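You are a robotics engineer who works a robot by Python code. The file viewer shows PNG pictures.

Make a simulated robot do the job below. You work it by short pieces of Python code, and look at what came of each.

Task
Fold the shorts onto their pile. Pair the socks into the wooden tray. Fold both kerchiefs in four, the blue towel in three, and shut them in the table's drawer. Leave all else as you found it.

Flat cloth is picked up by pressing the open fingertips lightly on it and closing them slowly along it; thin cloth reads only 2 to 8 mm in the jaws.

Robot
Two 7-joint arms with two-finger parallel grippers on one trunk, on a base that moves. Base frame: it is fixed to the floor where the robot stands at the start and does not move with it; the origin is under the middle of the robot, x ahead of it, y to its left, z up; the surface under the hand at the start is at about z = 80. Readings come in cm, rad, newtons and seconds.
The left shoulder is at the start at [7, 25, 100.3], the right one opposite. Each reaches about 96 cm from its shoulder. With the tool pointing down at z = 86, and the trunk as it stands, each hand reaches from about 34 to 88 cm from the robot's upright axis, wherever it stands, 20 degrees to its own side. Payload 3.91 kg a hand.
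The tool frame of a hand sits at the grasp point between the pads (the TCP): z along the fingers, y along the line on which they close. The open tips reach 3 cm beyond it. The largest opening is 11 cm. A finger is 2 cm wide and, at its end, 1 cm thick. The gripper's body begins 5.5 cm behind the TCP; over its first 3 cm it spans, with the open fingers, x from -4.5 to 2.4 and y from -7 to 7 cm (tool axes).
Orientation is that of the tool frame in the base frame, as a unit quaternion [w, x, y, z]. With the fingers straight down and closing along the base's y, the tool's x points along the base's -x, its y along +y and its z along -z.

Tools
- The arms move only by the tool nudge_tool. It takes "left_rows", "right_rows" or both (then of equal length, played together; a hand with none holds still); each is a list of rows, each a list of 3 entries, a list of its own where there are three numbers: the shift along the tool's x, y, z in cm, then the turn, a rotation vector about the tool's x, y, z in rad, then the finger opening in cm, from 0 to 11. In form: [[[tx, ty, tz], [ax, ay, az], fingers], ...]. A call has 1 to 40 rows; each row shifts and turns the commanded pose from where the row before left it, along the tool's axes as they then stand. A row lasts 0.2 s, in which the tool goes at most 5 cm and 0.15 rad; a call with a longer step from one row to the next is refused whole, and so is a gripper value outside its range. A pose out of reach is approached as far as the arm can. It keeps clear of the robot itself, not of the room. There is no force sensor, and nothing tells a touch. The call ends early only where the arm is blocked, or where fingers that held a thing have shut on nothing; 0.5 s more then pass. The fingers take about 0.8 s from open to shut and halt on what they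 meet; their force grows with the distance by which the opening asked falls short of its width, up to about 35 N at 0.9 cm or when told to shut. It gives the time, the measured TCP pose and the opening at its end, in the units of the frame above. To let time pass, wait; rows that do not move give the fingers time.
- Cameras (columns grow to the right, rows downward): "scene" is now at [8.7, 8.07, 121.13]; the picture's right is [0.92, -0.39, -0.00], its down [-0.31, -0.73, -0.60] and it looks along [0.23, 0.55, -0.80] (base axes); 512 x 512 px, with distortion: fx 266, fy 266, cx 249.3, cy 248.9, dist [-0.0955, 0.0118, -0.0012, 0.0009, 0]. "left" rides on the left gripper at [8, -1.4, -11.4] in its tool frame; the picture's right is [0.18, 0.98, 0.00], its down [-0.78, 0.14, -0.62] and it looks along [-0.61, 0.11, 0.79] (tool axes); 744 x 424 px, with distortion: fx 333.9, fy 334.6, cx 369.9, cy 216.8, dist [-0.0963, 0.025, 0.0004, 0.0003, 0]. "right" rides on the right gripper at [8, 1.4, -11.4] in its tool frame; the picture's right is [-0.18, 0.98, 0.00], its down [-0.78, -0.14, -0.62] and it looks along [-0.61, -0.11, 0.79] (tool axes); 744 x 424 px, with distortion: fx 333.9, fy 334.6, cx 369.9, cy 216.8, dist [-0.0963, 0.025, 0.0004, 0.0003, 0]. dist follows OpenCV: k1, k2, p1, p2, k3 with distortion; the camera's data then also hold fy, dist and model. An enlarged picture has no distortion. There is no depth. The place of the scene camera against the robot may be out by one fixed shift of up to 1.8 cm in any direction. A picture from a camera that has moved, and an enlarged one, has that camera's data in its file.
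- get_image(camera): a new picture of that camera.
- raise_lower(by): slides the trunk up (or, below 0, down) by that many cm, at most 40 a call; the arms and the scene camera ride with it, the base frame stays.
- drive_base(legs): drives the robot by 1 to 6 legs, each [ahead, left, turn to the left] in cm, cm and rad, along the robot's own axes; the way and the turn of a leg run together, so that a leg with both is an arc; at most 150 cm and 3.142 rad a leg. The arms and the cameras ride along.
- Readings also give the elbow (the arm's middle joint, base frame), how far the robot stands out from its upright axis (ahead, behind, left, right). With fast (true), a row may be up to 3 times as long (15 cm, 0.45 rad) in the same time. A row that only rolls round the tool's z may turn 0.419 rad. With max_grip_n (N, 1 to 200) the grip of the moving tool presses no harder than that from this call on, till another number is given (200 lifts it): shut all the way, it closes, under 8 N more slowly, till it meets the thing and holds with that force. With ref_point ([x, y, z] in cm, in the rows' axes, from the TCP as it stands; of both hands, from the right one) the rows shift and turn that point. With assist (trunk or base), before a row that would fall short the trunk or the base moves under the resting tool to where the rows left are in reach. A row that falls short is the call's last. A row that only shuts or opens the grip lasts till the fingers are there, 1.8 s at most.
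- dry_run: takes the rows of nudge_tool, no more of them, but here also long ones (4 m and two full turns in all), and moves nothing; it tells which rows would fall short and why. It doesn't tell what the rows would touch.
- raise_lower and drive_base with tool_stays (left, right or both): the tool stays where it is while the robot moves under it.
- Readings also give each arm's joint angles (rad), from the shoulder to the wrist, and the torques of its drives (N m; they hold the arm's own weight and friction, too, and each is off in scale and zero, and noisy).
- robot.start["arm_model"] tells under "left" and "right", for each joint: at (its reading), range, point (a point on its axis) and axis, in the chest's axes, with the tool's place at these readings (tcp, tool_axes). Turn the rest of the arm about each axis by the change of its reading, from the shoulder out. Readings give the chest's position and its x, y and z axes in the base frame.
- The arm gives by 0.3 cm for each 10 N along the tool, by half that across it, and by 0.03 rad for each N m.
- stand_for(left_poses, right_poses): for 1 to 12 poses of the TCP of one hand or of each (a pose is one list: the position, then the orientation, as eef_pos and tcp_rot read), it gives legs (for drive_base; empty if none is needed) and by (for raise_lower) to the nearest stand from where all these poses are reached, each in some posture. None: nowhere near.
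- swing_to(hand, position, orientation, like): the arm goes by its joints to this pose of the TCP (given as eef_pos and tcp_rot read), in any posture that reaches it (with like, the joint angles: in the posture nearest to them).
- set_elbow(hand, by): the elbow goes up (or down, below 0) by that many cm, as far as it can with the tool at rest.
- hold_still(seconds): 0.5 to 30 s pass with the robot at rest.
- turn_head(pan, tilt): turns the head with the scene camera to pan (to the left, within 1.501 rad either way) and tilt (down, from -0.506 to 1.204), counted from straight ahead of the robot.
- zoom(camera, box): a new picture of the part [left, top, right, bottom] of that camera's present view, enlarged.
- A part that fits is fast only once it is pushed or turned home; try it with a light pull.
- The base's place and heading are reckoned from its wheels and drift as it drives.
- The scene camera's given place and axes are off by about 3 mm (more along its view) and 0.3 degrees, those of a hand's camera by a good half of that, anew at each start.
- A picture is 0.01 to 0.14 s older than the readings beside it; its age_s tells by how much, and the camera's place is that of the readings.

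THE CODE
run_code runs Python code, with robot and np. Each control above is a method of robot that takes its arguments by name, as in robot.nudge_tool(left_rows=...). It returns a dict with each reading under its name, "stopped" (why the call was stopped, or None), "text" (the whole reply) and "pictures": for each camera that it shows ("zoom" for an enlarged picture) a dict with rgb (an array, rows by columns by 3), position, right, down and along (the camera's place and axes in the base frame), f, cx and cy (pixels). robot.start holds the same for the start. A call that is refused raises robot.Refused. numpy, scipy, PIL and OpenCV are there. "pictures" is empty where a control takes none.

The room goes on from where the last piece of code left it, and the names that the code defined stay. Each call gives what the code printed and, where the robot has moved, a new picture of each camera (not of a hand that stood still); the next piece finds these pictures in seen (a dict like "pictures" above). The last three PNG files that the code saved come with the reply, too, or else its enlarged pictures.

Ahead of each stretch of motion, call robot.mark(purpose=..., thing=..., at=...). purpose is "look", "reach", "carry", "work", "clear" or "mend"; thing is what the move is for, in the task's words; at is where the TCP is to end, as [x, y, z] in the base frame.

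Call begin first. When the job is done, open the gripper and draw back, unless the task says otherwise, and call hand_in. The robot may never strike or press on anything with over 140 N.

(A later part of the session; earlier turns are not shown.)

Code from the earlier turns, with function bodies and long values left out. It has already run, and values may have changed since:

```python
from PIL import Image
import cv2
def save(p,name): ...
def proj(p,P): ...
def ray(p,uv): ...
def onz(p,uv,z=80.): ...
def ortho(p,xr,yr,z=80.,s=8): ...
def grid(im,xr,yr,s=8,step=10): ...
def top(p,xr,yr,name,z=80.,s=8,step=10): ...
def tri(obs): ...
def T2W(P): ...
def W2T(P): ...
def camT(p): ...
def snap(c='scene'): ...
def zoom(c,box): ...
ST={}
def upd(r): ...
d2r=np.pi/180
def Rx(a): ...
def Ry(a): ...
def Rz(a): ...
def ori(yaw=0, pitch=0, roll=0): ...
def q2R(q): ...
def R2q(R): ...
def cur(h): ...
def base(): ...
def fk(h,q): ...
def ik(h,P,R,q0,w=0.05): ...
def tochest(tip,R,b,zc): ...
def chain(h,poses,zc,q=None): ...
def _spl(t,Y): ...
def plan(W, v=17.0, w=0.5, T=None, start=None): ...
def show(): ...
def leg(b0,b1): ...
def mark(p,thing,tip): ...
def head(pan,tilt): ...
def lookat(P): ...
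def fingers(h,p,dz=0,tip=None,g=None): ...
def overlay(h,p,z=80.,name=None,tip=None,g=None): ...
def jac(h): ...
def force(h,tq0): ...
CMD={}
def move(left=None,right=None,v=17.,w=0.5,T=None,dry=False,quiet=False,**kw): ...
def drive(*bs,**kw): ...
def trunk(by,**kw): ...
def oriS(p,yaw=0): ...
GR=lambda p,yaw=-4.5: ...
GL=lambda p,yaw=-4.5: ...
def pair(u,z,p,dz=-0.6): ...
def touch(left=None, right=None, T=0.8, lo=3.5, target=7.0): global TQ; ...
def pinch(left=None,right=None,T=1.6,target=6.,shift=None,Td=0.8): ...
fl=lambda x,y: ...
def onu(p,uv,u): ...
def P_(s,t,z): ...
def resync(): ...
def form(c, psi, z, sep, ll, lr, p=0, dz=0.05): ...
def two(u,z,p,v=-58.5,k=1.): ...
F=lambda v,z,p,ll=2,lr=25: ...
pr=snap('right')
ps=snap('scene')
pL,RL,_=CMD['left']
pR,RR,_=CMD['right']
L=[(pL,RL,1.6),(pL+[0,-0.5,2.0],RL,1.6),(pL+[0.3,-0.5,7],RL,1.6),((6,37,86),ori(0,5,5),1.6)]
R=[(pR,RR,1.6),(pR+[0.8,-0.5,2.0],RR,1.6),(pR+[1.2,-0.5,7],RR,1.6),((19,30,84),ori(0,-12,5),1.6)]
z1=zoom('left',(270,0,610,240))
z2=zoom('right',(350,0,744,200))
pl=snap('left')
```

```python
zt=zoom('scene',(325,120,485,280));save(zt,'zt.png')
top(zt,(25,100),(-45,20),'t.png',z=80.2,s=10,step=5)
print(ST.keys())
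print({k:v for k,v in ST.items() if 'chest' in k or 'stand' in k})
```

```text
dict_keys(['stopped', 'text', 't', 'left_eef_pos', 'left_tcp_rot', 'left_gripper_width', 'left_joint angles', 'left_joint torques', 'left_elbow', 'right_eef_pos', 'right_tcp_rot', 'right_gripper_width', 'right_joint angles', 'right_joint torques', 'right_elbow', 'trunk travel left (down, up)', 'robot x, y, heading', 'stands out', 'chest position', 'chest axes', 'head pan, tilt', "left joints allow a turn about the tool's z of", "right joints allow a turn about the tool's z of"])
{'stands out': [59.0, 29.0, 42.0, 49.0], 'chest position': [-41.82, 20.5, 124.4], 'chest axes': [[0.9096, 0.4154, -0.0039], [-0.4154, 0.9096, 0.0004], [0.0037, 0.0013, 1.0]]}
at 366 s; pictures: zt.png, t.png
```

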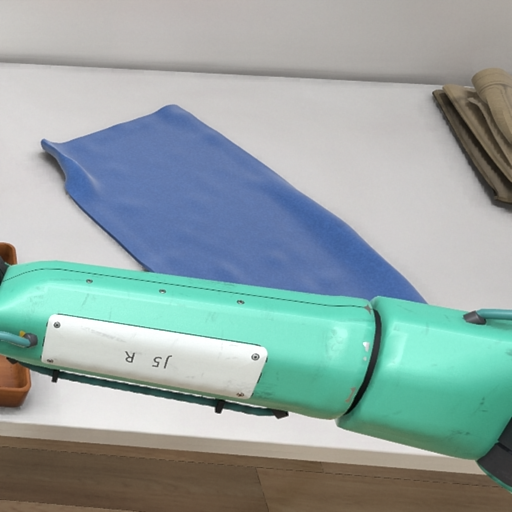

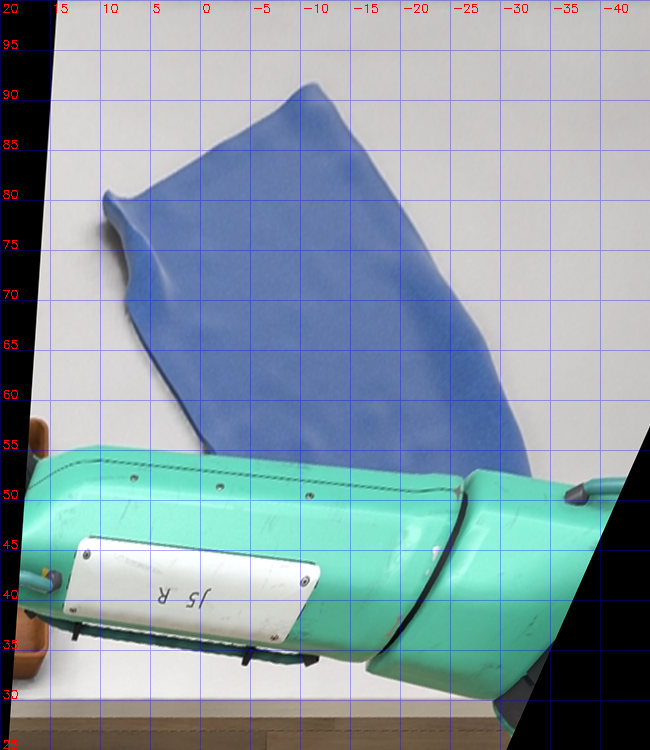

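```python
top(ps,(25,100),(-45,20),'t.png',z=80.2,s=10,step=5)
print(ST['trunk travel left (down, up)'])
cT=np.array([62.5,-13.]); aT=np.array([np.cos(29*d2r),np.sin(29*d2r)]); nT=np.array([-aT[1],aT[0]])
def Q(s,t,z): return np.r_[cT+s*aT+t*nT,z]
for b in [(13,-40.5,29),(16,-39,29),(12,-30,20)]:
  for zc in (124.4,):
    print('base',b,zc)
    for h,t in(('left',11.5),('right',-11.5)):
        poses=[(Q(0,t,95),oriS(0,29),b),(Q(23,t,80.3),oriS(-4,29),b),(Q(8,t,94),oriS(15,29),b),(Q(-7,t,82),oriS(35,29),b),(Q(-23,t,80.3),oriS(4,29),b),(Q(-8,t,94),oriS(-15,29),b),(Q(7,t,82),oriS(-35,29),b)]
        chain(h,poses,zc)
```

```text
[-68.0, 26.0]
base (13, -40.5, 29) 124.4
left [ 56.  11. -26.] err 0.00 [ 1.36  0.57 -1.49  1.77  1.39 -1.57 -0.37] elb [41. 45. -7.] wr [56. 11. -7.]
left [ 79.  11. -41.] err 1.01 [ 1.27 -0.13 -1.45  0.1   1.39 -1.32 -1.33] elb [ 44.  18. -11.] wr [ 79.  11. -22.]
left [ 63.  11. -28.] err 0.00 [ 1.25  0.53 -1.38  1.68  1.07 -1.51 -0.45] elb [ 41.  43. -11.] wr [58. 11. -9.]
left [ 47.  11. -40.] err 0.00 [ 0.9   0.65 -1.59  2.13  0.28 -1.47 -0.01] elb [ 33.  48. -20.] wr [ 37.  11. -24.]
left [ 33.  11. -41.] err 0.00 [ 0.83  0.67 -1.56  2.27  0.77 -1.6   0.02] elb [ 31.  48. -22.] wr [ 32.  11. -22.]
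left [ 49.  11. -28.] err 0.00 [ 1.1   0.55 -1.22  1.84  1.46 -1.85 -0.33] elb [ 38.  44. -15.] wr [54. 11. -9.]
left [ 65.  11. -40.] err 0.00 [ 1.15  0.1  -1.3   0.62  1.44 -1.89 -1.05] elb [ 43.  27. -16.] wr [ 76.  11. -24.]
right [ 56. -12. -26.] err 0.00 [ 1.36  0.59 -1.5   1.78 -1.75  1.57 -0.38] elb [ 40. -46.  -7.] wr [ 56. -12.  -7.]
right [ 79. -12. -41.] err 0.89 [ 1.27 -0.12 -1.49  0.1  -1.7   1.33 -1.34] elb [ 45. -18. -11.] wr [ 79. -12. -22.]
right [ 63. -12. -28.] err 0.00 [ 1.5   0.55 -1.72  1.69 -1.9   1.3  -0.37] elb [ 42. -44.  -3.] wr [ 58. -12.  -9.]
right [ 47. -12. -40.] err 0.00 [ 1.15  0.64 -1.87  2.14 -2.79  1.4   0.19] elb [ 37. -48. -14.] wr [ 37. -12. -24.]
right [ 33. -12. -41.] err 0.00 [ 1.1   0.66 -1.85  2.28 -2.3   1.43  0.17] elb [ 36. -48. -15.] wr [ 32. -12. -22.]
right [ 49. -12. -28.] err 0.00 [ 1.3   0.6  -1.48  1.84 -1.55  1.66 -0.33] elb [ 40. -46.  -9.] wr [ 54. -12.  -9.]
right [ 65. -12. -40.] err 0.00 [ 1.21  0.13 -1.51  0.64 -1.5   1.83 -1.04] elb [ 44. -28. -14.] wr [ 76. -12. -24.]
base (16, -39, 29) 124.4
left [ 53.  11. -26.] err 0.00 [ 1.35  0.6  -1.51  1.88  1.39 -1.57 -0.3 ] elb [40. 46. -7.] wr [53. 11. -7.]
left [ 76.  11. -41.] err 0.00 [ 1.25  0.07 -1.51  0.54  1.41 -1.38 -1.1 ] elb [ 45.  26. -12.] wr [ 77.  11. -22.]
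left [ 60.  11. -28.] err 0.00 [ 1.27  0.57 -1.44  1.8   1.08 -1.5  -0.36] elb [ 40.  45. -10.] wr [55. 11. -9.]
left [ 44.  11. -40.] err 0.00 [ 0.92  0.66 -1.68  2.2   0.25 -1.51  0.07] elb [ 33.  48. -20.] wr [ 33.  11. -24.]
left [ 30.  11. -41.] err 0.00 [ 0.84  0.67 -1.64  2.34  0.72 -1.6   0.11] elb [ 31.  48. -22.] wr [ 28.  11. -22.]
left [ 46.  11. -28.] err 0.00 [ 1.1   0.59 -1.26  1.94  1.48 -1.81 -0.25] elb [ 38.  45. -15.] wr [50. 11. -9.]
left [ 61.  11. -40.] err 0.00 [ 1.11  0.21 -1.32  0.88  1.51 -1.88 -0.9 ] elb [ 42.  31. -17.] wr [ 72.  11. -24.]
right [ 53. -12. -26.] err 0.00 [ 1.35  0.61 -1.49  1.89 -1.76  1.58 -0.31] elb [ 40. -47.  -7.] wr [ 53. -12.  -7.]
right [ 76. -12. -41.] err 0.00 [ 1.25  0.09 -1.5   0.55 -1.75  1.38 -1.1 ] elb [ 45. -27. -13.] wr [ 77. -12. -22.]
right [ 60. -12. -28.] err 0.00 [ 1.33  0.59 -1.5   1.8  -2.03  1.46 -0.35] elb [ 40. -46.  -8.] wr [ 55. -12.  -9.]
right [ 44. -12. -40.] err 0.00 [ 1.1   0.65 -1.88  2.21 -2.84  1.47  0.22] elb [ 36. -48. -15.] wr [ 33. -12. -24.]
right [ 30. -12. -41.] err 0.00 [ 1.04  0.66 -1.85  2.35 -2.37  1.49  0.22] elb [ 35. -48. -17.] wr [ 28. -12. -22.]
right [ 46. -12. -28.] err 0.00 [ 1.26  0.63 -1.45  1.95 -1.57  1.67 -0.25] elb [ 39. -47. -10.] wr [ 50. -12.  -9.]
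right [ 61. -12. -40.] err 0.00 [ 1.17  0.24 -1.48  0.88 -1.5   1.82 -0.9 ] elb [ 43. -33. -15.] wr [ 72. -12. -24.]
base (12, -30, 20) 124.4
left [ 51.   9. -26.] err 0.00 [ 1.35  0.58 -1.51  1.92  1.38 -1.58 -0.08] elb [40. 45. -7.] wr [51.  9. -7.]
left [ 74.  13. -41.] err 0.00 [ 1.23  0.21 -1.51  0.76  1.4  -1.38 -0.85] elb [ 44.  31. -13.] wr [ 75.  13. -22.]
left [ 58.  11. -28.] err 0.00 [ 1.29  0.56 -1.47  1.84  1.07 -1.55 -0.15] elb [40. 45. -9.] wr [53. 10. -9.]
left [ 42.   8. -40.] err 0.00 [ 0.98  0.52 -1.77  2.17  0.3  -1.68  0.32] elb [ 36.  43. -20.] wr [ 32.   6. -24.]
left [ 28.   6. -41.] err 0.00 [ 0.84  0.49 -1.68  2.29  0.73 -1.68  0.38] elb [ 34.  42. -24.] wr [ 27.   6. -22.]
left [ 44.   8. -28.] err 0.00 [ 1.07  0.54 -1.24  1.98  1.47 -1.8  -0.03] elb [ 38.  44. -16.] wr [49.  9. -9.]
left [ 60.  11. -40.] err 0.00 [ 1.05  0.28 -1.26  1.01  1.53 -1.84 -0.7 ] elb [ 41.  34. -18.] wr [ 70.  13. -24.]
right [ 55. -13. -26.] err 0.00 [ 1.36  0.63 -1.51  1.84 -1.74  1.56 -0.52] elb [ 40. -47.  -7.] wr [ 55. -13.  -7.]
right [ 77. -10. -41.] err 0.01 [ 1.26 -0.12 -1.5   0.18 -1.73  1.36 -1.42] elb [ 44. -18. -12.] wr [ 79.  -9. -22.]
right [ 62. -12. -28.] err 0.00 [ 1.25  0.58 -1.39  1.75 -2.05  1.47 -0.59] elb [ 40. -46. -10.] wr [ 57. -13.  -9.]
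right [ 46. -15. -40.] err 0.00 [ 1.16  0.76 -1.92  2.2  -2.84  1.25  0.06] elb [ 34. -51. -13.] wr [ 35. -16. -24.]
right [ 32. -17. -41.] err 0.00 [ 1.16  0.8  -1.95  2.35 -2.34  1.33 -0.02] elb [ 33. -53. -12.] wr [ 30. -17. -22.]
right [ 47. -14. -28.] err 0.00 [ 1.39  0.66 -1.59  1.91 -1.52  1.61 -0.47] elb [ 39. -48.  -6.] wr [ 52. -14.  -9.]
right [ 63. -12. -40.] err 0.00 [ 1.24  0.15 -1.62  0.75 -1.45  1.81 -1.11] elb [ 44. -29. -13.] wr [ 74. -10. -24.]
at 366 s; pictures: t.png
```

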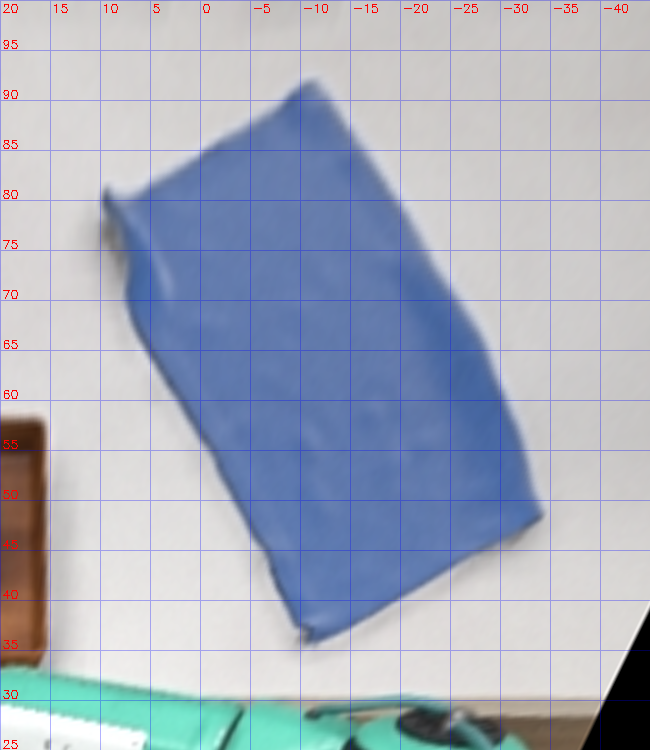

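```python
b0=base()
def B(x,y,z,b=None):
    b=base() if b is None else b
    return np.r_[np.array(b[:2])+Rz(b[2])[:2,:2]@np.array([x,y]),z]
b1=(17,-38,28)
mark('reach','blue towel',B(62,12,96,b1))
L=[(B(43,10,92),ori(-25,3,2),2.2),(B(62,12,96),oriS(0,b0[2]),3.0)]
R=[(B(54,-12,92),ori(-25,-4,2),2.2),(B(62,-12,96),oriS(0,b0[2]),3.0)]
if move(L,R,T=[0.9,1.7],dry=True):
    move(L,R,T=[0.9,1.7])
    drive(b1)
```

```text
dry 15 every row is in reach
left err [-0.    0.02  0.  ] rot err 0.2; right err [-0.09 -0.03 -0.07] rot err 0.3; rows 15
left tip [31.81 48.04 96.  ] dir [-0. -0. -1.] y [ 1. -0. -0.] open 2.87 q [1.47, 0.54, -1.58, 1.62, 1.48, -1.51, -0.49] tq [27.7, 1.4, 10.8, 1.3] elb [ 12.  80. 121.]
right tip [31.65 23.99 95.93] dir [-0.  0. -1.] y [ 1.  0. -0.] open 2.94 q [1.41, 0.54, -1.51, 1.62, -1.71, 1.56, -0.49] tq [25.7, -0.4, 11.8, -0.1] elb [ 12.  -8. 119.]
base [-30.2  36.2  -0.2] chest z 124.39 t 369.9 stopped None
left tip [65.2   3.12 96.06] dir [-0. -0. -1.] y [ 0.89  0.46 -0.  ] open 2.87 q [1.47, 0.54, -1.58, 1.62, 1.48, -1.51, -0.49] tq [26.8, 0.8, 10.9, 1.2] elb [ 33.  22. 121.]
right tip [ 76.22 -18.23  96.  ] dir [ 0.  0. -1.] y [0.89 0.46 0.  ] open 2.94 q [1.41, 0.54, -1.51, 1.62, -1.71, 1.56, -0.49] tq [25.2, -0.5, 11.0, -0.1] elb [ 73. -55. 119.]
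base [ 15.9 -36.   27.7] chest z 124.41 t 374.8 stopped None
at 375 s; pictures: scene, right, left
```

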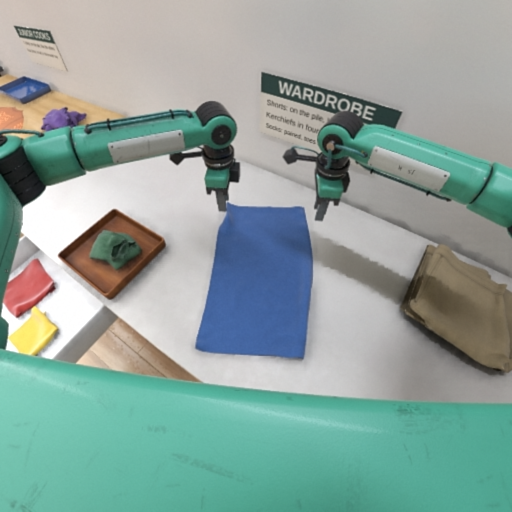

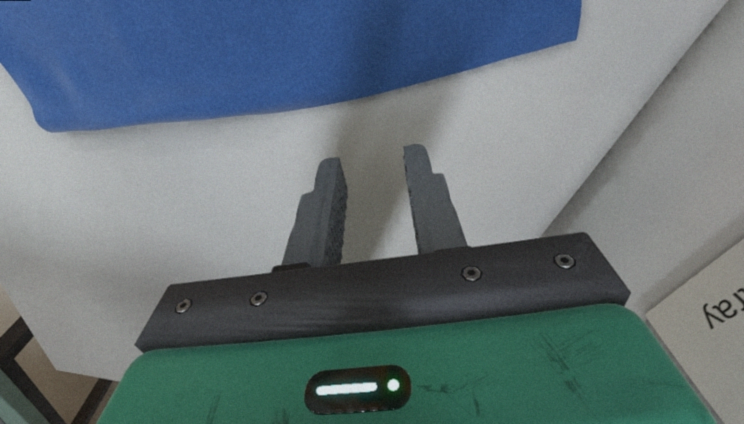

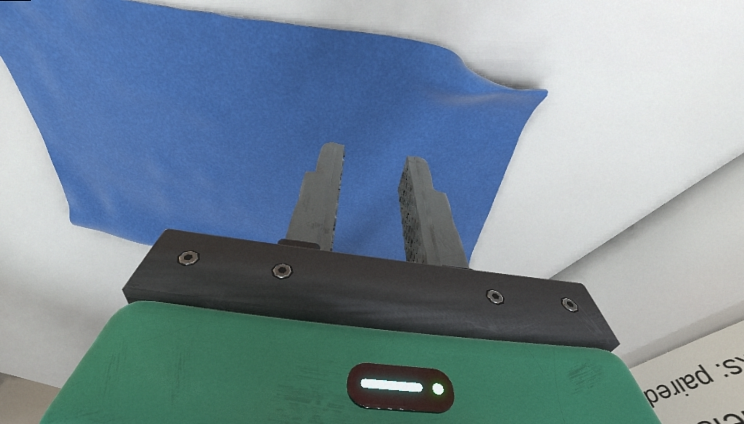

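```python
pl=snap('left');pr=snap('right');ps=snap('scene')
zt=zoom('scene',(170,190,350,370));save(zt,'zt.png')
zl=zoom('left',(400,20,600,134));save(zl,'zl.png')
ims=[grid(ortho(p,(25,100),(-45,20),80.3,8),(25,100),(-45,20),8,5) for p in (zt,pl,pr)]
Image.fromarray(np.hstack(ims)).save('t.png')
```

```text
at 375 s; pictures: zt.png, zl.png, t.png
```

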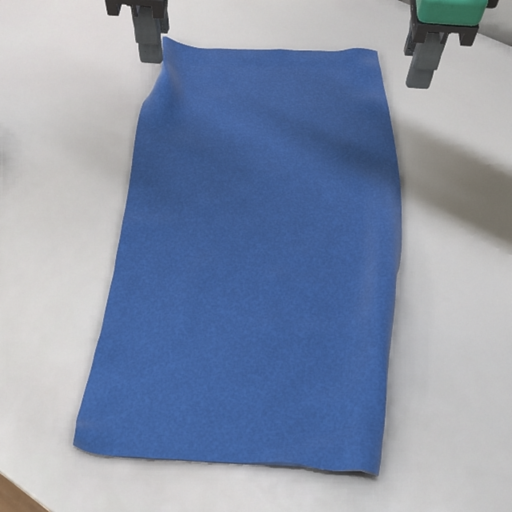

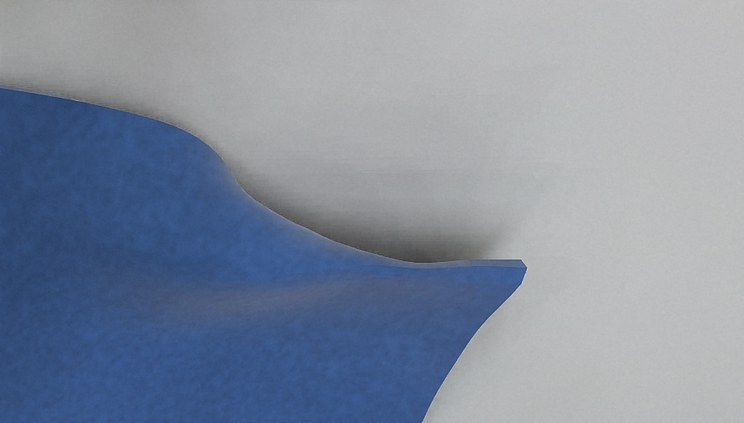

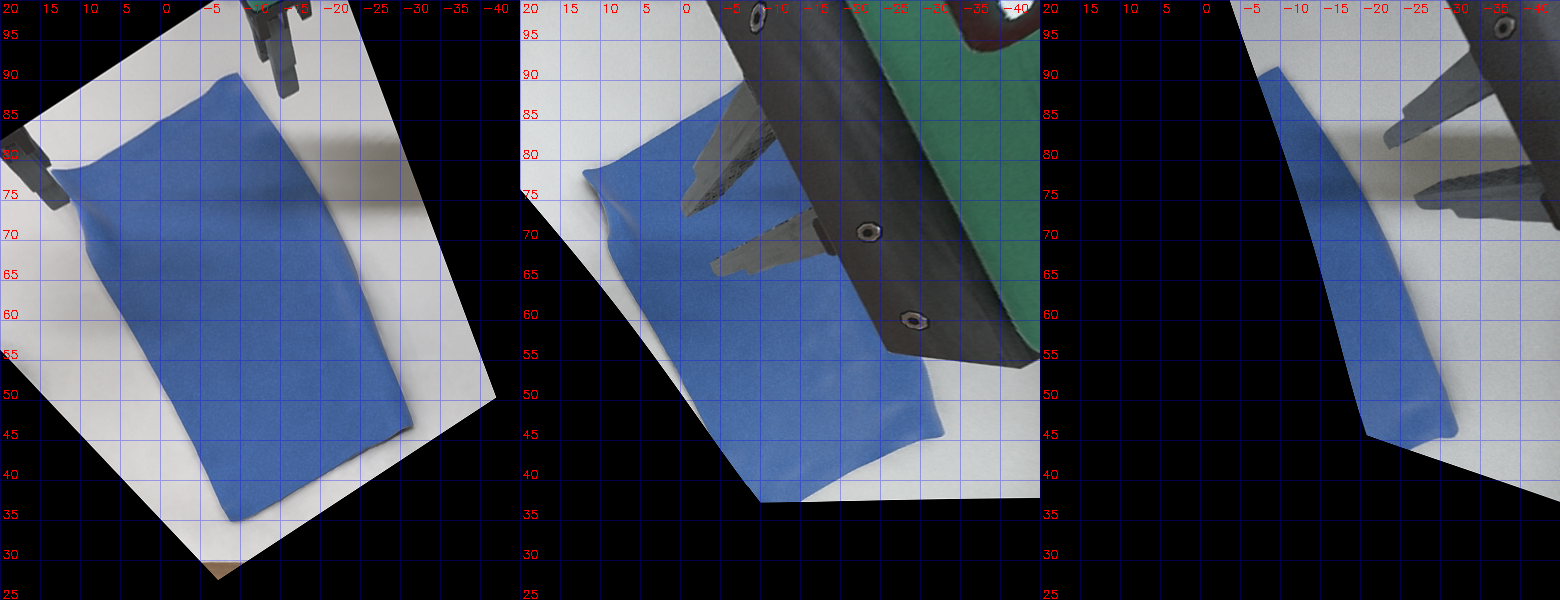

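```python
print('FL',tri([(zt,(164,37)),(pl,(547,91))]))
print('FR',tri([(zt,(377,51)),(pr,(578,40))]))
print('NR',tri([(zt,(379,475)),(pl,(71,223))]),tri([(zt,(379,475)),(pr,(43,129))]),tri([(pl,(71,223)),(pr,(43,129))]))
print('NL',onz(zt,(74,445),80.3))
zr=zoom('right',(480,0,640,90));save(zr,'zr.png')
zr2=zoom('right',(0,50,200,164));save(zr2,'zr2.png')
zs=zoom('scene',(185,305,315,370));save(zs,'zs.png')
```

```text
FL (array([77.07606481, 12.06145871, 82.47625151]), [array([ 0.7, -0.7]), array([-0.7, -1.3])])
FR (array([92.68829401, -9.4233957 , 78.78123597]), [array([ 2.2, -0.5]), array([-0.4, -3.3])])
NR (array([ 46.42318776, -31.55601317,  81.45649406]), [array([-2.6,  1.6]), array([1.3, 1.7])]) (array([ 46.68338088, -31.60266545,  81.1706941 ]), [array([-1.3, -0. ]), array([0.6, 1. ])]) (array([ 46.14306331, -31.88098636,  80.88199259]), [array([ 1.8, -0.7]), array([-2. ,  0.9])])
NL [[34.88275639 -8.88560839 80.3       ]]
at 375 s; pictures: zr.png, zr2.png, zs.png
```

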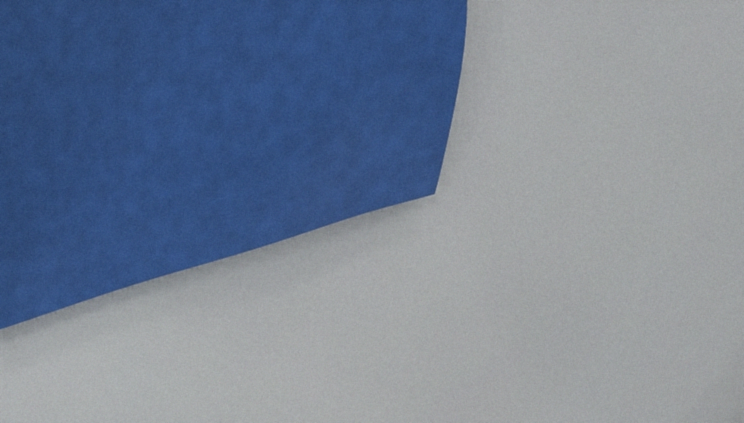

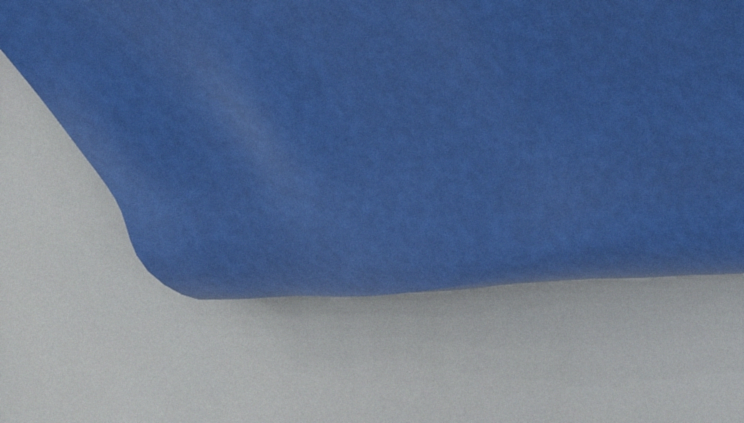

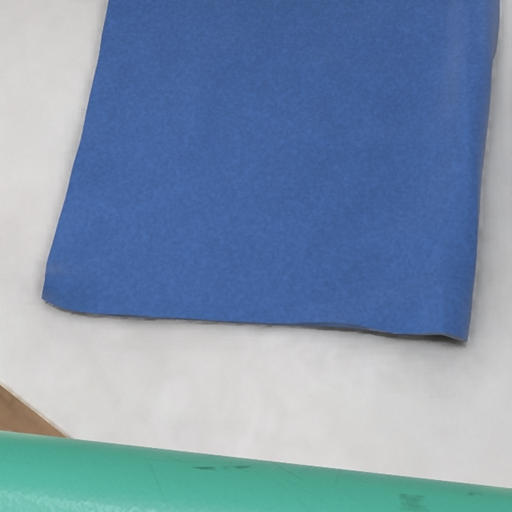

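```python
z1=zoom('scene',(270,290,345,365));save(z1,'z1.png')
z2=zoom('scene',(275,235,350,310));save(z2,'z2.png')
z3=zoom('right',(150,70,450,160));save(z3,'z3.png')
```

```text
at 375 s; pictures: z1.png, z2.png, z3.png
```

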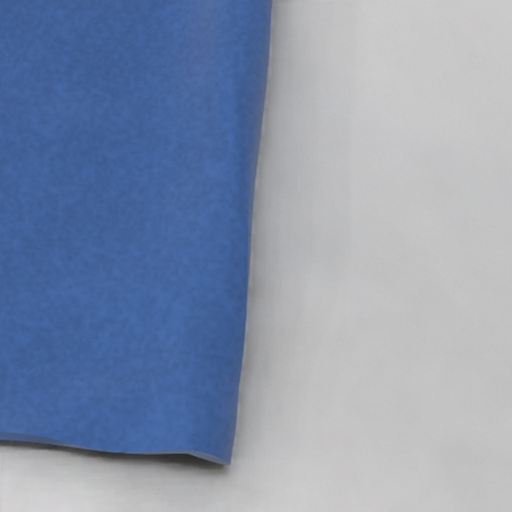

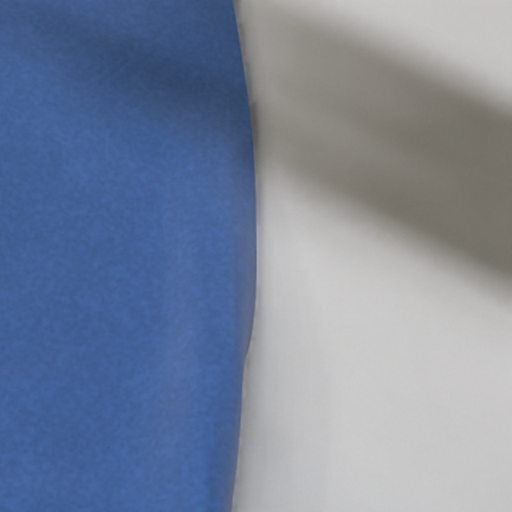

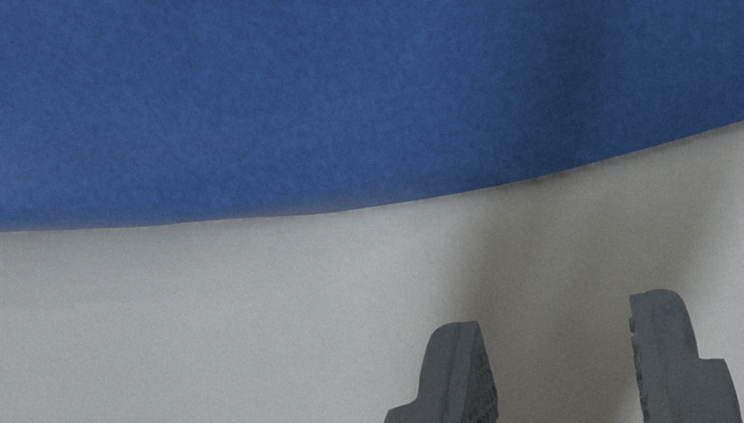

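```python
cT=np.array([62.6,-9.6]); AT=27.
aT=np.array([np.cos(AT*d2r),np.sin(AT*d2r)]); nT=np.array([-aT[1],aT[0]])
def Q(s,t,z): return np.r_[cT+s*aT+t*nT,z]
def ST_(P): P=np.asarray(P,float).ravel(); d=P[:2]-cT; return np.round([d@aT,d@nT,P[2]],2)
def orthoT(p,sr,tr,z=80.3,s=10,step=5):
    xs=np.arange(sr[1],sr[0],-1/s); ys=np.arange(tr[1],tr[0],-1/s)
    S,T_=np.meshgrid(xs,ys,indexing='ij')
    P=np.stack([cT[0]+S*aT[0]+T_*nT[0],cT[1]+S*aT[1]+T_*nT[1],np.full_like(S,z)],-1)
    uv=proj(p,P).astype(np.float32)
    return grid(cv2.remap(np.asarray(p['rgb']).astype(np.uint8),uv[...,0],uv[...,1],cv2.INTER_CUBIC),sr,tr,s,step)
def topT(pp,sr=(-30,30),tr=(-20,20),z=80.3,s=12,step=5,name='t.png'):
    Image.fromarray(np.hstack([orthoT(p,sr,tr,z,s,step) for p in pp])).save(name)
topT([zt,pl,pr])
print(ST_([77.07,12.06,82.5]),ST_(onz(pr,(578,40),80.5)),ST_(cur('left')[0]),ST_(cur('right')[0]))
```

```text
[22.73 12.73 82.5 ] [ 26.03 -13.36  80.5 ] [ 8.09 10.16 96.06] [  8.21 -13.87  96.  ]
at 375 s; pictures: t.png
```

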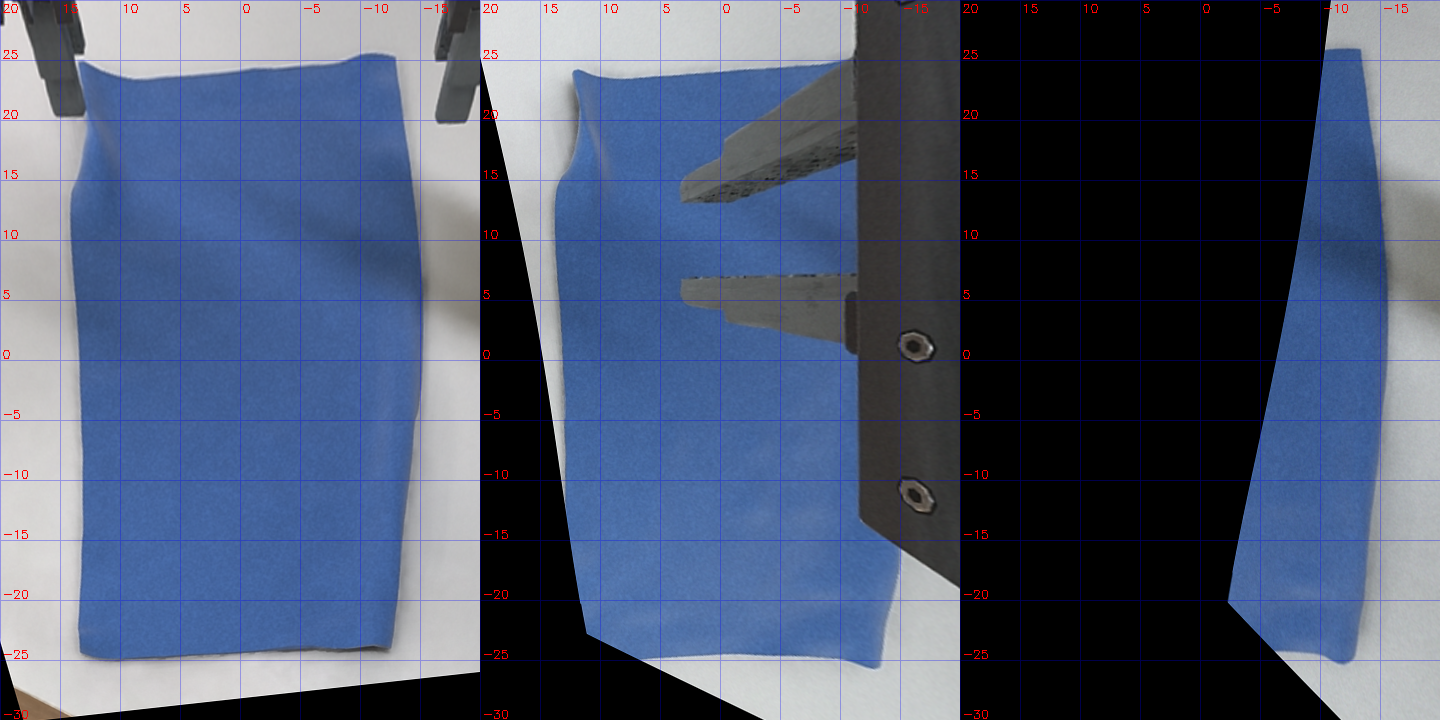

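```python
gL=Q(22.6,10.6,80.2); gR=Q(24.8,-10.7,80.45)
RgL=oriS(-4,AT+1); RgR=oriS(-4,AT+3)
mark('reach','blue towel',gL)
resync()
L=[(gL+[0,0,3.6],RgL,3.4)];R=[(gR+[0,0,3.4],RgR,3.4)]
ok=move(L+[(gL,RgL,3.4)],R+[(gR,RgR,3.4)],dry=True)
if ok:
    move(L,R)
    pl=snap('left');pr=snap('right')
    topT([pl,pr],sr=(12,32),tr=(-18,18),s=20,step=2)
```

```text
dry 8 right hand would fall short: row 8 (row 8: the arm is stretched; short by 1.4 cm and 0.0 rad; the last pose is in reach with the trunk moved by -5.0 cm; with assist the robot looks for a place from which the rows are in reach)
at 375 s; pictures: scene
```

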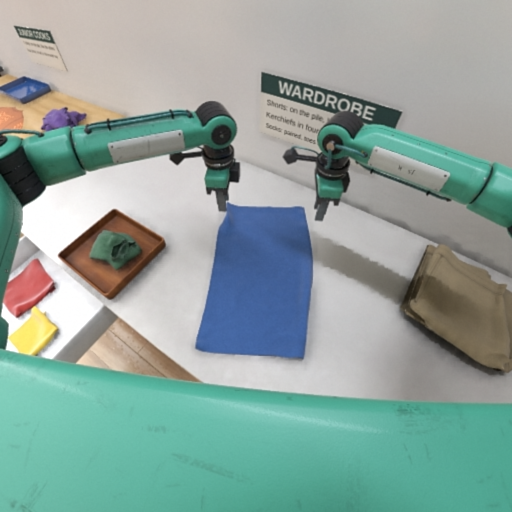

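```python
b=base()
print([j['range'] for j in robot.start['arm_model']['left']['joints']] if 'joints' in robot.start['arm_model']['left'] else robot.start['arm_model']['left'])
for zc in (116,113):
    print('zc',zc)
    for h,t,g,Rg in(('left',10.6,gL,RgL),('right',-10.7,gR,RgR)):
        poses=[(g,Rg,b),(Q(8,t,92),oriS(18,AT),b),(Q(-4,t,81.7),oriS(40,AT),b),(Q(-23.7,t,80.3),oriS(4,AT),b),(Q(-8,t,92),oriS(-15,AT),b),(Q(5,t,82),oriS(-40,AT),b)]
        chain(h,poses,zc)
```

```text
{'at': [0.53634, 1.86942, -0.37978, 2.33106, 1.87745, -1.52175, 0.6161], 'range': [[-1.15192, 2.96706], [-0.40143, 2.56563], [-2.56563, 2.56563], [0.03491, 2.51327], [-2.86234, 2.86234], [-2.00713, 2.00713], [-3.00197, 3.00197]], 'point': [[6.7, 17.24, 0.09], [6.7, 24.8, 0.1], [4.89, 36.26, 3.16], [2.61, 63.22, 10.62], [13.37, 57.9, 10.64], [33.84, 43.32, 9.39], [33.84, 43.33, 3.89]], 'axis': [[0.0, -1.0, -0.002], [0.858, -0.001, 0.5136], [0.1511, -0.9552, -0.2544], [0.1378, 0.2752, -0.9515], [-0.8134, 0.5795, 0.0498], [-0.5803, -0.8144, -0.0023], [-0.0007, -0.0024, 1.0]], 'slides': [False, False, False, False, False, False, False], 'tcp': [33.85, 43.36, -9.61], 'tool_axes': [[-1.0, 0.003, -0.0007], [0.003, 1.0, 0.0024], [0.0007, 0.0024, -1.0]]}
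zc 116
left [ 76.  11. -33.] err 0.00 [ 1.37  0.17 -1.58  0.74  1.51 -1.46 -0.99] elb [46. 30. -8.] wr [ 77.  11. -14.]
left [ 60.  12. -21.] err 0.00 [ 1.44  0.61 -1.5   1.85  1.18 -1.49 -0.34] elb [40. 46. -4.] wr [54. 12. -3.]
left [ 47.  12. -32.] err 0.00 [ 1.14  0.69 -1.7   2.28  0.36 -1.54  0.1 ] elb [ 36.  49. -13.] wr [ 35.  12. -17.]
left [ 29.  12. -33.] err 0.00 [ 1.07  0.68 -1.65  2.49  0.96 -1.66  0.22] elb [ 35.  48. -15.] wr [ 28.  12. -14.]
left [ 46.  12. -21.] err 0.00 [ 1.27  0.61 -1.29  1.96  1.65 -1.82 -0.23] elb [39. 46. -9.] wr [51. 12. -3.]
left [ 60.  12. -32.] err 0.00 [ 1.23  0.29 -1.39  1.02  1.73 -1.99 -0.79] elb [ 43.  34. -13.] wr [ 72.  11. -17.]
right [ 78. -10. -33.] err 0.00 [ 1.37  0.04 -1.51  0.52 -1.69  1.49 -1.13] elb [ 46. -25.  -8.] wr [ 79. -10. -14.]
right [ 60. -10. -21.] err 0.00 [ 1.38  0.54 -1.41  1.83 -2.02  1.58 -0.31] elb [ 41. -44.  -6.] wr [ 54. -10.  -3.]
right [ 47. -10. -32.] err 0.00 [ 1.1   0.61 -1.66  2.26 -2.79  1.63  0.1 ] elb [ 37. -46. -16.] wr [ 35.  -9. -17.]
right [ 29.  -9. -33.] err 0.00 [ 0.99  0.57 -1.57  2.46 -2.19  1.76  0.27] elb [ 36. -45. -19.] wr [ 28.  -9. -14.]
right [ 46. -10. -21.] err 0.00 [ 1.2   0.53 -1.2   1.94 -1.55  1.9  -0.16] elb [ 40. -44. -12.] wr [ 51. -10.  -3.]
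right [ 60. -10. -32.] err 0.00 [ 1.21  0.25 -1.36  1.01 -1.43  1.99 -0.73] elb [ 44. -33. -13.] wr [ 72. -10. -17.]
zc 113
left [ 76.  11. -30.] err 0.00 [ 1.41  0.19 -1.57  0.78  1.52 -1.5  -0.97] elb [46. 30. -6.] wr [ 77.  11. -11.]
left [ 60.  12. -18.] err 0.00 [ 1.49  0.61 -1.48  1.85  1.23 -1.52 -0.34] elb [41. 46. -2.] wr [54. 12. -0.]
left [ 47.  12. -29.] err 0.00 [ 1.2   0.69 -1.69  2.32  0.43 -1.58  0.1 ] elb [ 37.  49. -11.] wr [ 35.  12. -14.]
left [ 29.  12. -30.] err 1.01 [ 1.41  0.61 -1.86  2.49  1.15 -1.48  0.34] elb [40. 46. -6.] wr [ 29.  11. -11.]
left [ 46.  12. -18.] err 0.00 [ 1.53  0.64 -1.53  1.97  1.81 -1.67 -0.24] elb [40. 47. -1.] wr [51. 12.  0.]
left [ 60.  12. -29.] err 0.00 [ 1.35  0.31 -1.57  1.06  1.91 -1.92 -0.77] elb [45. 35. -8.] wr [ 72.  11. -14.]
right [ 78. -10. -30.] err 0.00 [ 1.4   0.07 -1.5   0.58 -1.68  1.53 -1.11] elb [ 46. -26.  -6.] wr [ 79. -10. -11.]
right [ 60. -10. -18.] err 0.00 [ 1.43  0.54 -1.4   1.84 -1.96  1.61 -0.31] elb [ 42. -44.  -5.] wr [ 54. -10.  -0.]
right [ 47. -10. -29.] err 0.00 [ 1.16  0.61 -1.64  2.3  -2.71  1.66  0.11] elb [ 38. -46. -14.] wr [ 35.  -9. -14.]
right [ 29.  -9. -30.] err 0.00 [ 1.07  0.55 -1.54  2.49 -2.09  1.78  0.32] elb [ 37. -45. -17.] wr [ 28.  -9. -11.]
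right [ 46. -10. -18.] err 0.00 [ 1.25  0.53 -1.19  1.95 -1.48  1.92 -0.13] elb [ 41. -44. -10.] wr [ 51. -10.   0.]
right [ 60. -10. -29.] err 0.00 [ 1.27  0.27 -1.41  1.05 -1.34  1.99 -0.7 ] elb [ 44. -34. -11.] wr [ 72. -10. -14.]
at 375 s; pictures: none, as the robot has not moved
```

```python
mark('reach','blue towel',gL)
trunk(-6.5)
resync()
L=[(gL+[0,0,3.6],RgL,3.4)];R=[(gR+[0,0,3.4],RgR,3.4)]
ok=move(L+[(gL,RgL,3.4)],R+[(gR,RgR,3.4)],dry=True)
if ok:
    move(L,R)
    pl=snap('left');pr=snap('right')
    topT([pl,pr],sr=(12,32),tr=(-18,18),s=20,step=2)
```

```text
left tip [65.27  3.08 89.59] dir [ 0. -0. -1.] y [ 0.89  0.46 -0.  ] open 2.87 q [1.47, 0.54, -1.58, 1.61, 1.48, -1.51, -0.49] tq [27.0, 0.9, 10.5, 0.9] elb [ 33.  22. 114.]
right tip [ 76.25 -18.25  89.54] dir [-0.  0. -1.] y [ 0.89  0.46 -0.  ] open 2.94 q [1.42, 0.54, -1.51, 1.62, -1.71, 1.56, -0.49] tq [24.5, 0.1, 11.2, 0.7] elb [ 73. -55. 113.]
base [ 15.9 -36.   27.7] chest z 117.87 t 376.1 stopped None
dry 7 every row is in reach
left err [ 0.01  0.08 -0.11] rot err 0.4; right err [ 0.06  0.   -0.1 ] rot err 0.2; rows 6
left tip [77.94 10.18 83.69] dir [-0.06 -0.03 -1.  ] y [ 0.88  0.47 -0.07] open 3.46 q [1.4, 0.21, -1.57, 0.81, 1.51, -1.49, -0.96] tq [32.7, 0.8, 7.8, 1.2] elb [ 42.  13. 112.]
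right tip [89.61 -7.87 83.75] dir [-0.06 -0.03 -1.  ] y [ 0.87  0.5  -0.07] open 3.25 q [1.4, 0.06, -1.52, 0.58, -1.67, 1.5, -1.09] tq [32.1, -1.1, 6.3, -0.0] elb [ 69. -37. 111.]
base [ 15.9 -36.   27.7] chest z 117.97 t 378.5 stopped None
at 379 s; pictures: scene, right, left, t.png
```

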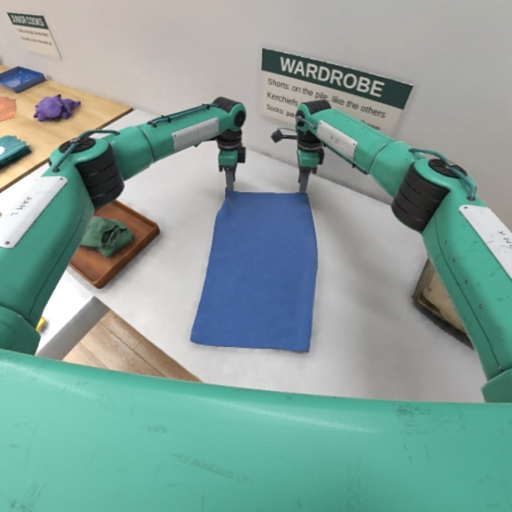

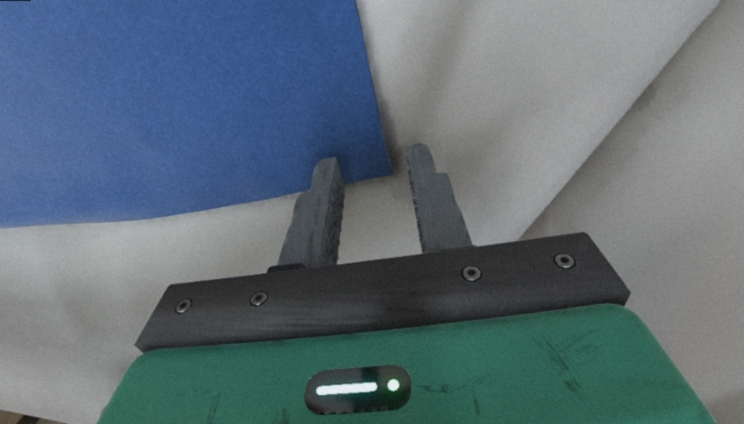

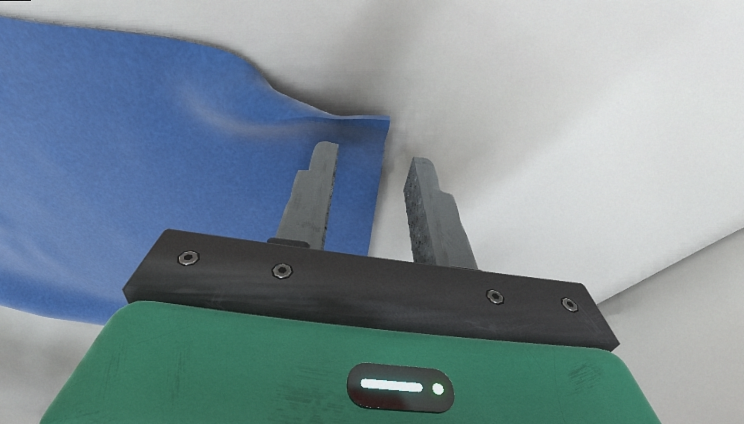

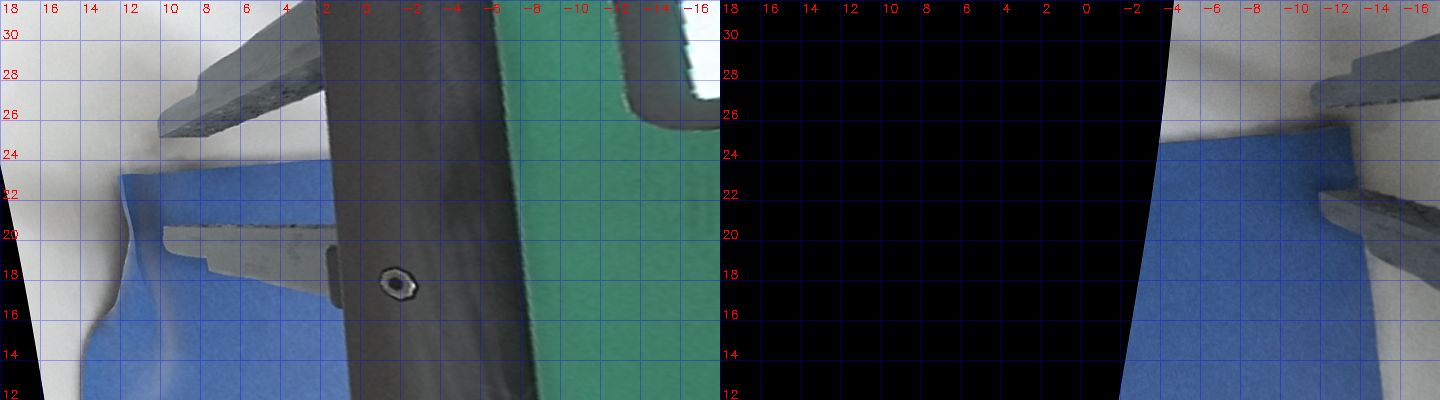

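```python
gL=Q(22.3,10.3,79.9); gR=Q(24.5,-11.0,80.1)
mark('reach','blue towel',gL)
F,E=touch((gL,RgL,3.4),(gR,RgR,3.4),T=0.8)
```

```text
touch F {'left': 10.3, 'right': 7.1} z {'left': np.float64(80.24), 'right': np.float64(80.39)} give {'left': np.float64(0.34), 'right': np.float64(0.29)}
at 380 s; pictures: scene, right, left
```

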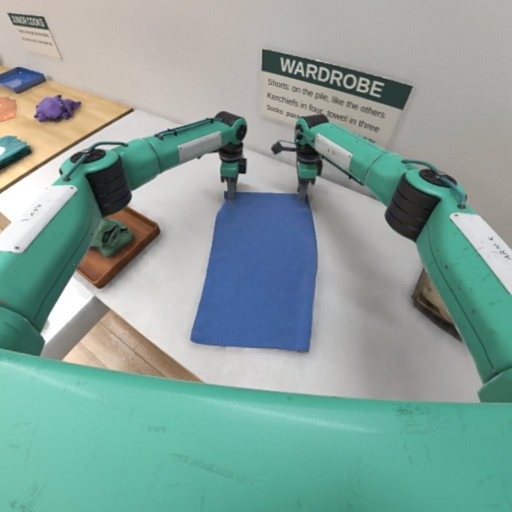

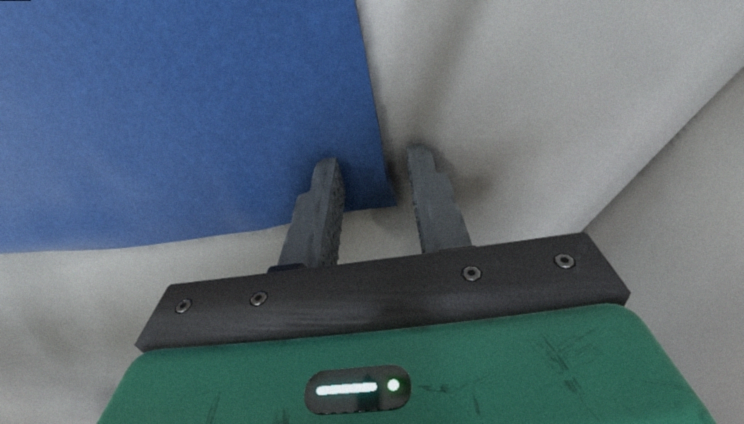

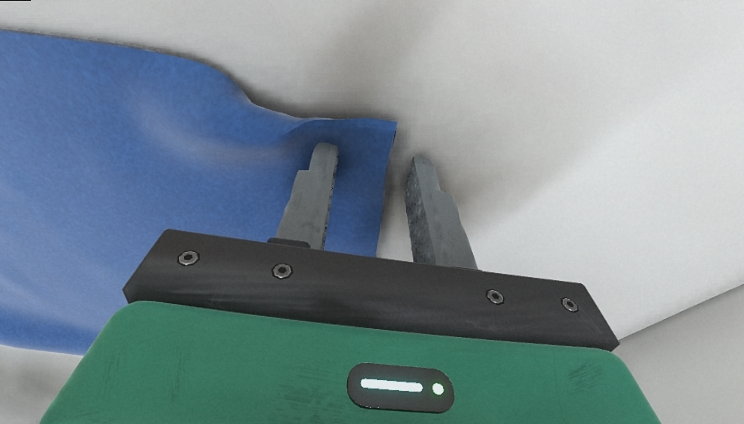

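```python
mark('work','blue towel',gL)
sh=np.r_[-0.7*aT,0]
move([(gL+[0,0,0.08]+sh,RgL,0),(None,None,0)],[(gR+sh,RgR,0),(None,None,0)],T=[1.6,0.4])
print([round(force(h,TQ[h]),1) for h in TQ])
z1=zoom('left',(290,80,460,200));save(z1,'z1.png')
z2=zoom('right',(290,100,460,220));save(z2,'z2.png')
```

```text
left err [0.11 0.06 0.38] rot err 0.4; right err [ 0.02 -0.03  0.37] rot err 0.2; rows 10
left tip [77.28  9.44 80.36] dir [-0.06 -0.03 -1.  ] y [ 0.88  0.46 -0.07] open 0.28 q [1.35, 0.21, -1.57, 0.81, 1.48, -1.45, -0.96] tq [26.0, 0.8, 5.2, 1.1] elb [ 42.  13. 109.]
right tip [88.82 -8.63 80.47] dir [-0.06 -0.03 -1.  ] y [ 0.86  0.5  -0.07] open 0.32 q [1.35, 0.08, -1.53, 0.61, -1.68, 1.46, -1.08] tq [24.0, -1.6, 4.2, -0.3] elb [ 69. -38. 109.]
base [ 15.9 -36.   27.6] chest z 118.01 t 389.0 stopped None
[9.8, 11.4]
at 389 s; pictures: scene, right, left, z1.png, z2.png
```

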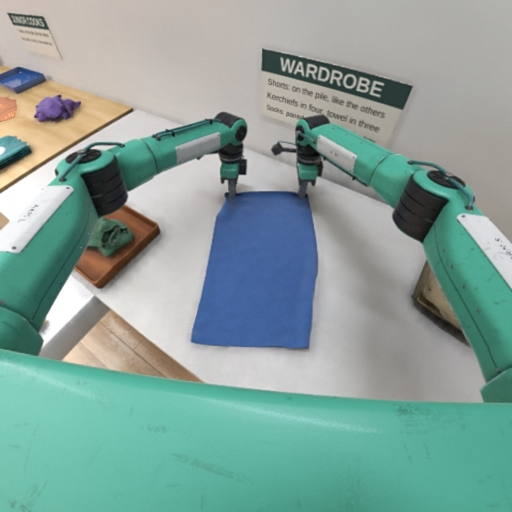

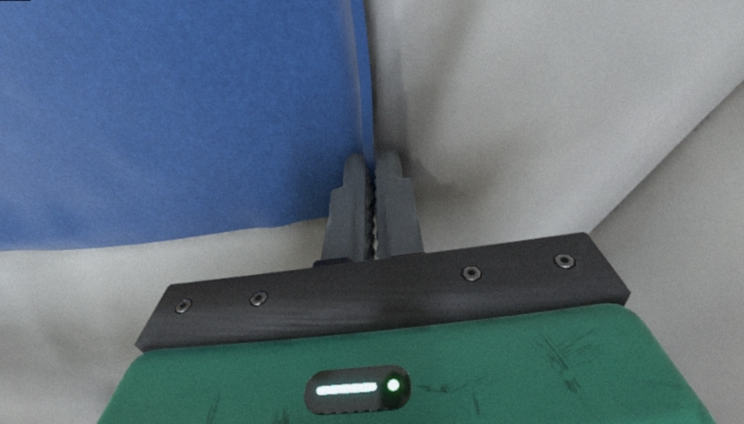

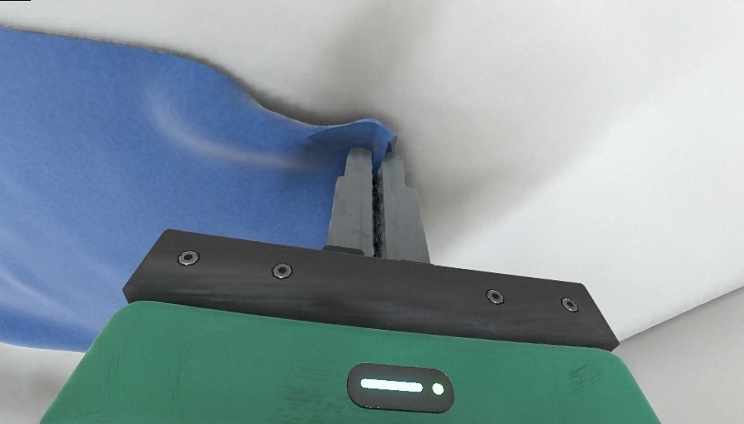

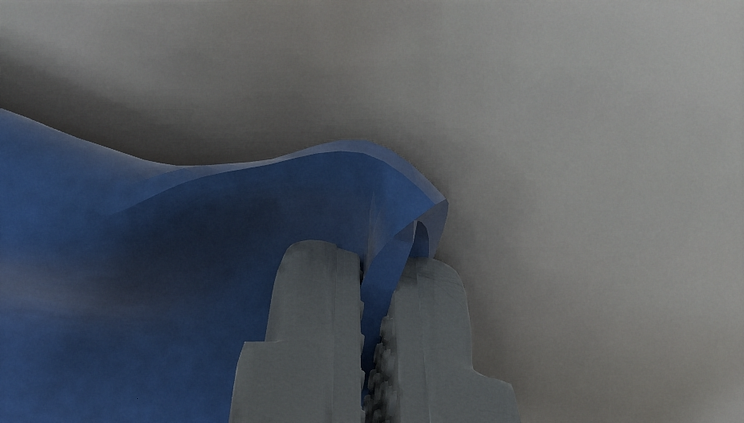

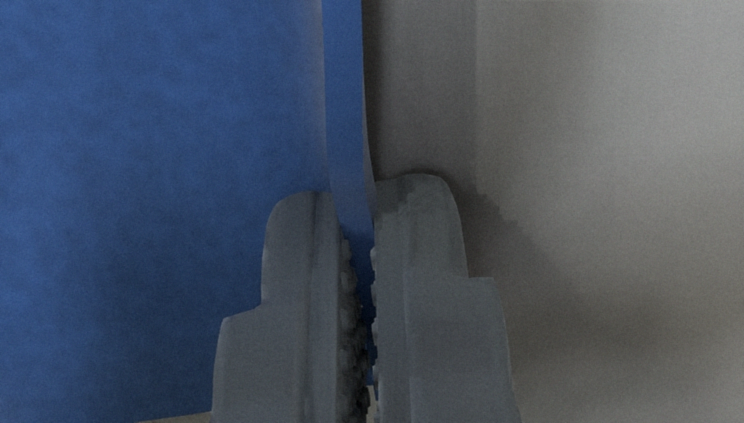

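```python
def arc(s0,t0,s1,t1,zs,ps_,yaw0,yaw1,fr):
    return [(Q(s0+(s1-s0)*f,t0+(t1-t0)*f,z),oriS(p,yaw0+(yaw1-yaw0)*f),0) for f,z,p in zip(fr,zs,ps_)]
fr=[0.04,0.22,0.5,0.78,0.97]; zs=[83.2,88.5,91.5,88.8,84.3]; pp=[-3,4,16,28,35]
L=arc(21.6,10.3,-3.6,9.5,zs,pp,AT+1,AT,fr); R=arc(23.8,-11.0,-4.2,-12.0,[z+0.15 for z in zs],pp,AT+3,AT,fr)
mark('work','blue towel',Q(-3.6,9.5,81.7))
if move(L,R,T=[0.6,0.6,0.7,0.7,0.7],dry=True):
    move(L,R,T=[0.6,0.6,0.7,0.7,0.7])
    pl=snap('left');pr=snap('right');zt=zoom('scene',(165,190,355,380));save(zt,'zt.png')
    topT([zt,pl,pr],z=80.6)
```

```text
dry 17 every row is in reach
left err [-0.05 -0.06  0.04] rot err 0.3; right err [ 0.1   0.03 -0.1 ] rot err 0.2; rows 17
left tip [55.7  -2.47 84.34] dir [ 0.51  0.26 -0.82] y [0.73 0.37 0.57] open 0.28 q [1.33, 0.66, -1.81, 2.25, 0.56, -1.48, 0.16] tq [21.3, 2.4, 9.0, 3.4] elb [ 28.  24. 110.]
right tip [ 65.14 -21.76  84.35] dir [ 0.51  0.26 -0.82] y [0.73 0.38 0.57] open 0.24 q [1.28, 0.62, -1.75, 2.25, -2.59, 1.54, 0.16] tq [19.3, -0.1, 10.5, 2.0] elb [ 72. -59. 108.]
base [ 15.9 -36.   27.7] chest z 117.82 t 393.5 stopped None
at 394 s; pictures: scene, right, left, zt.png, t.png
```

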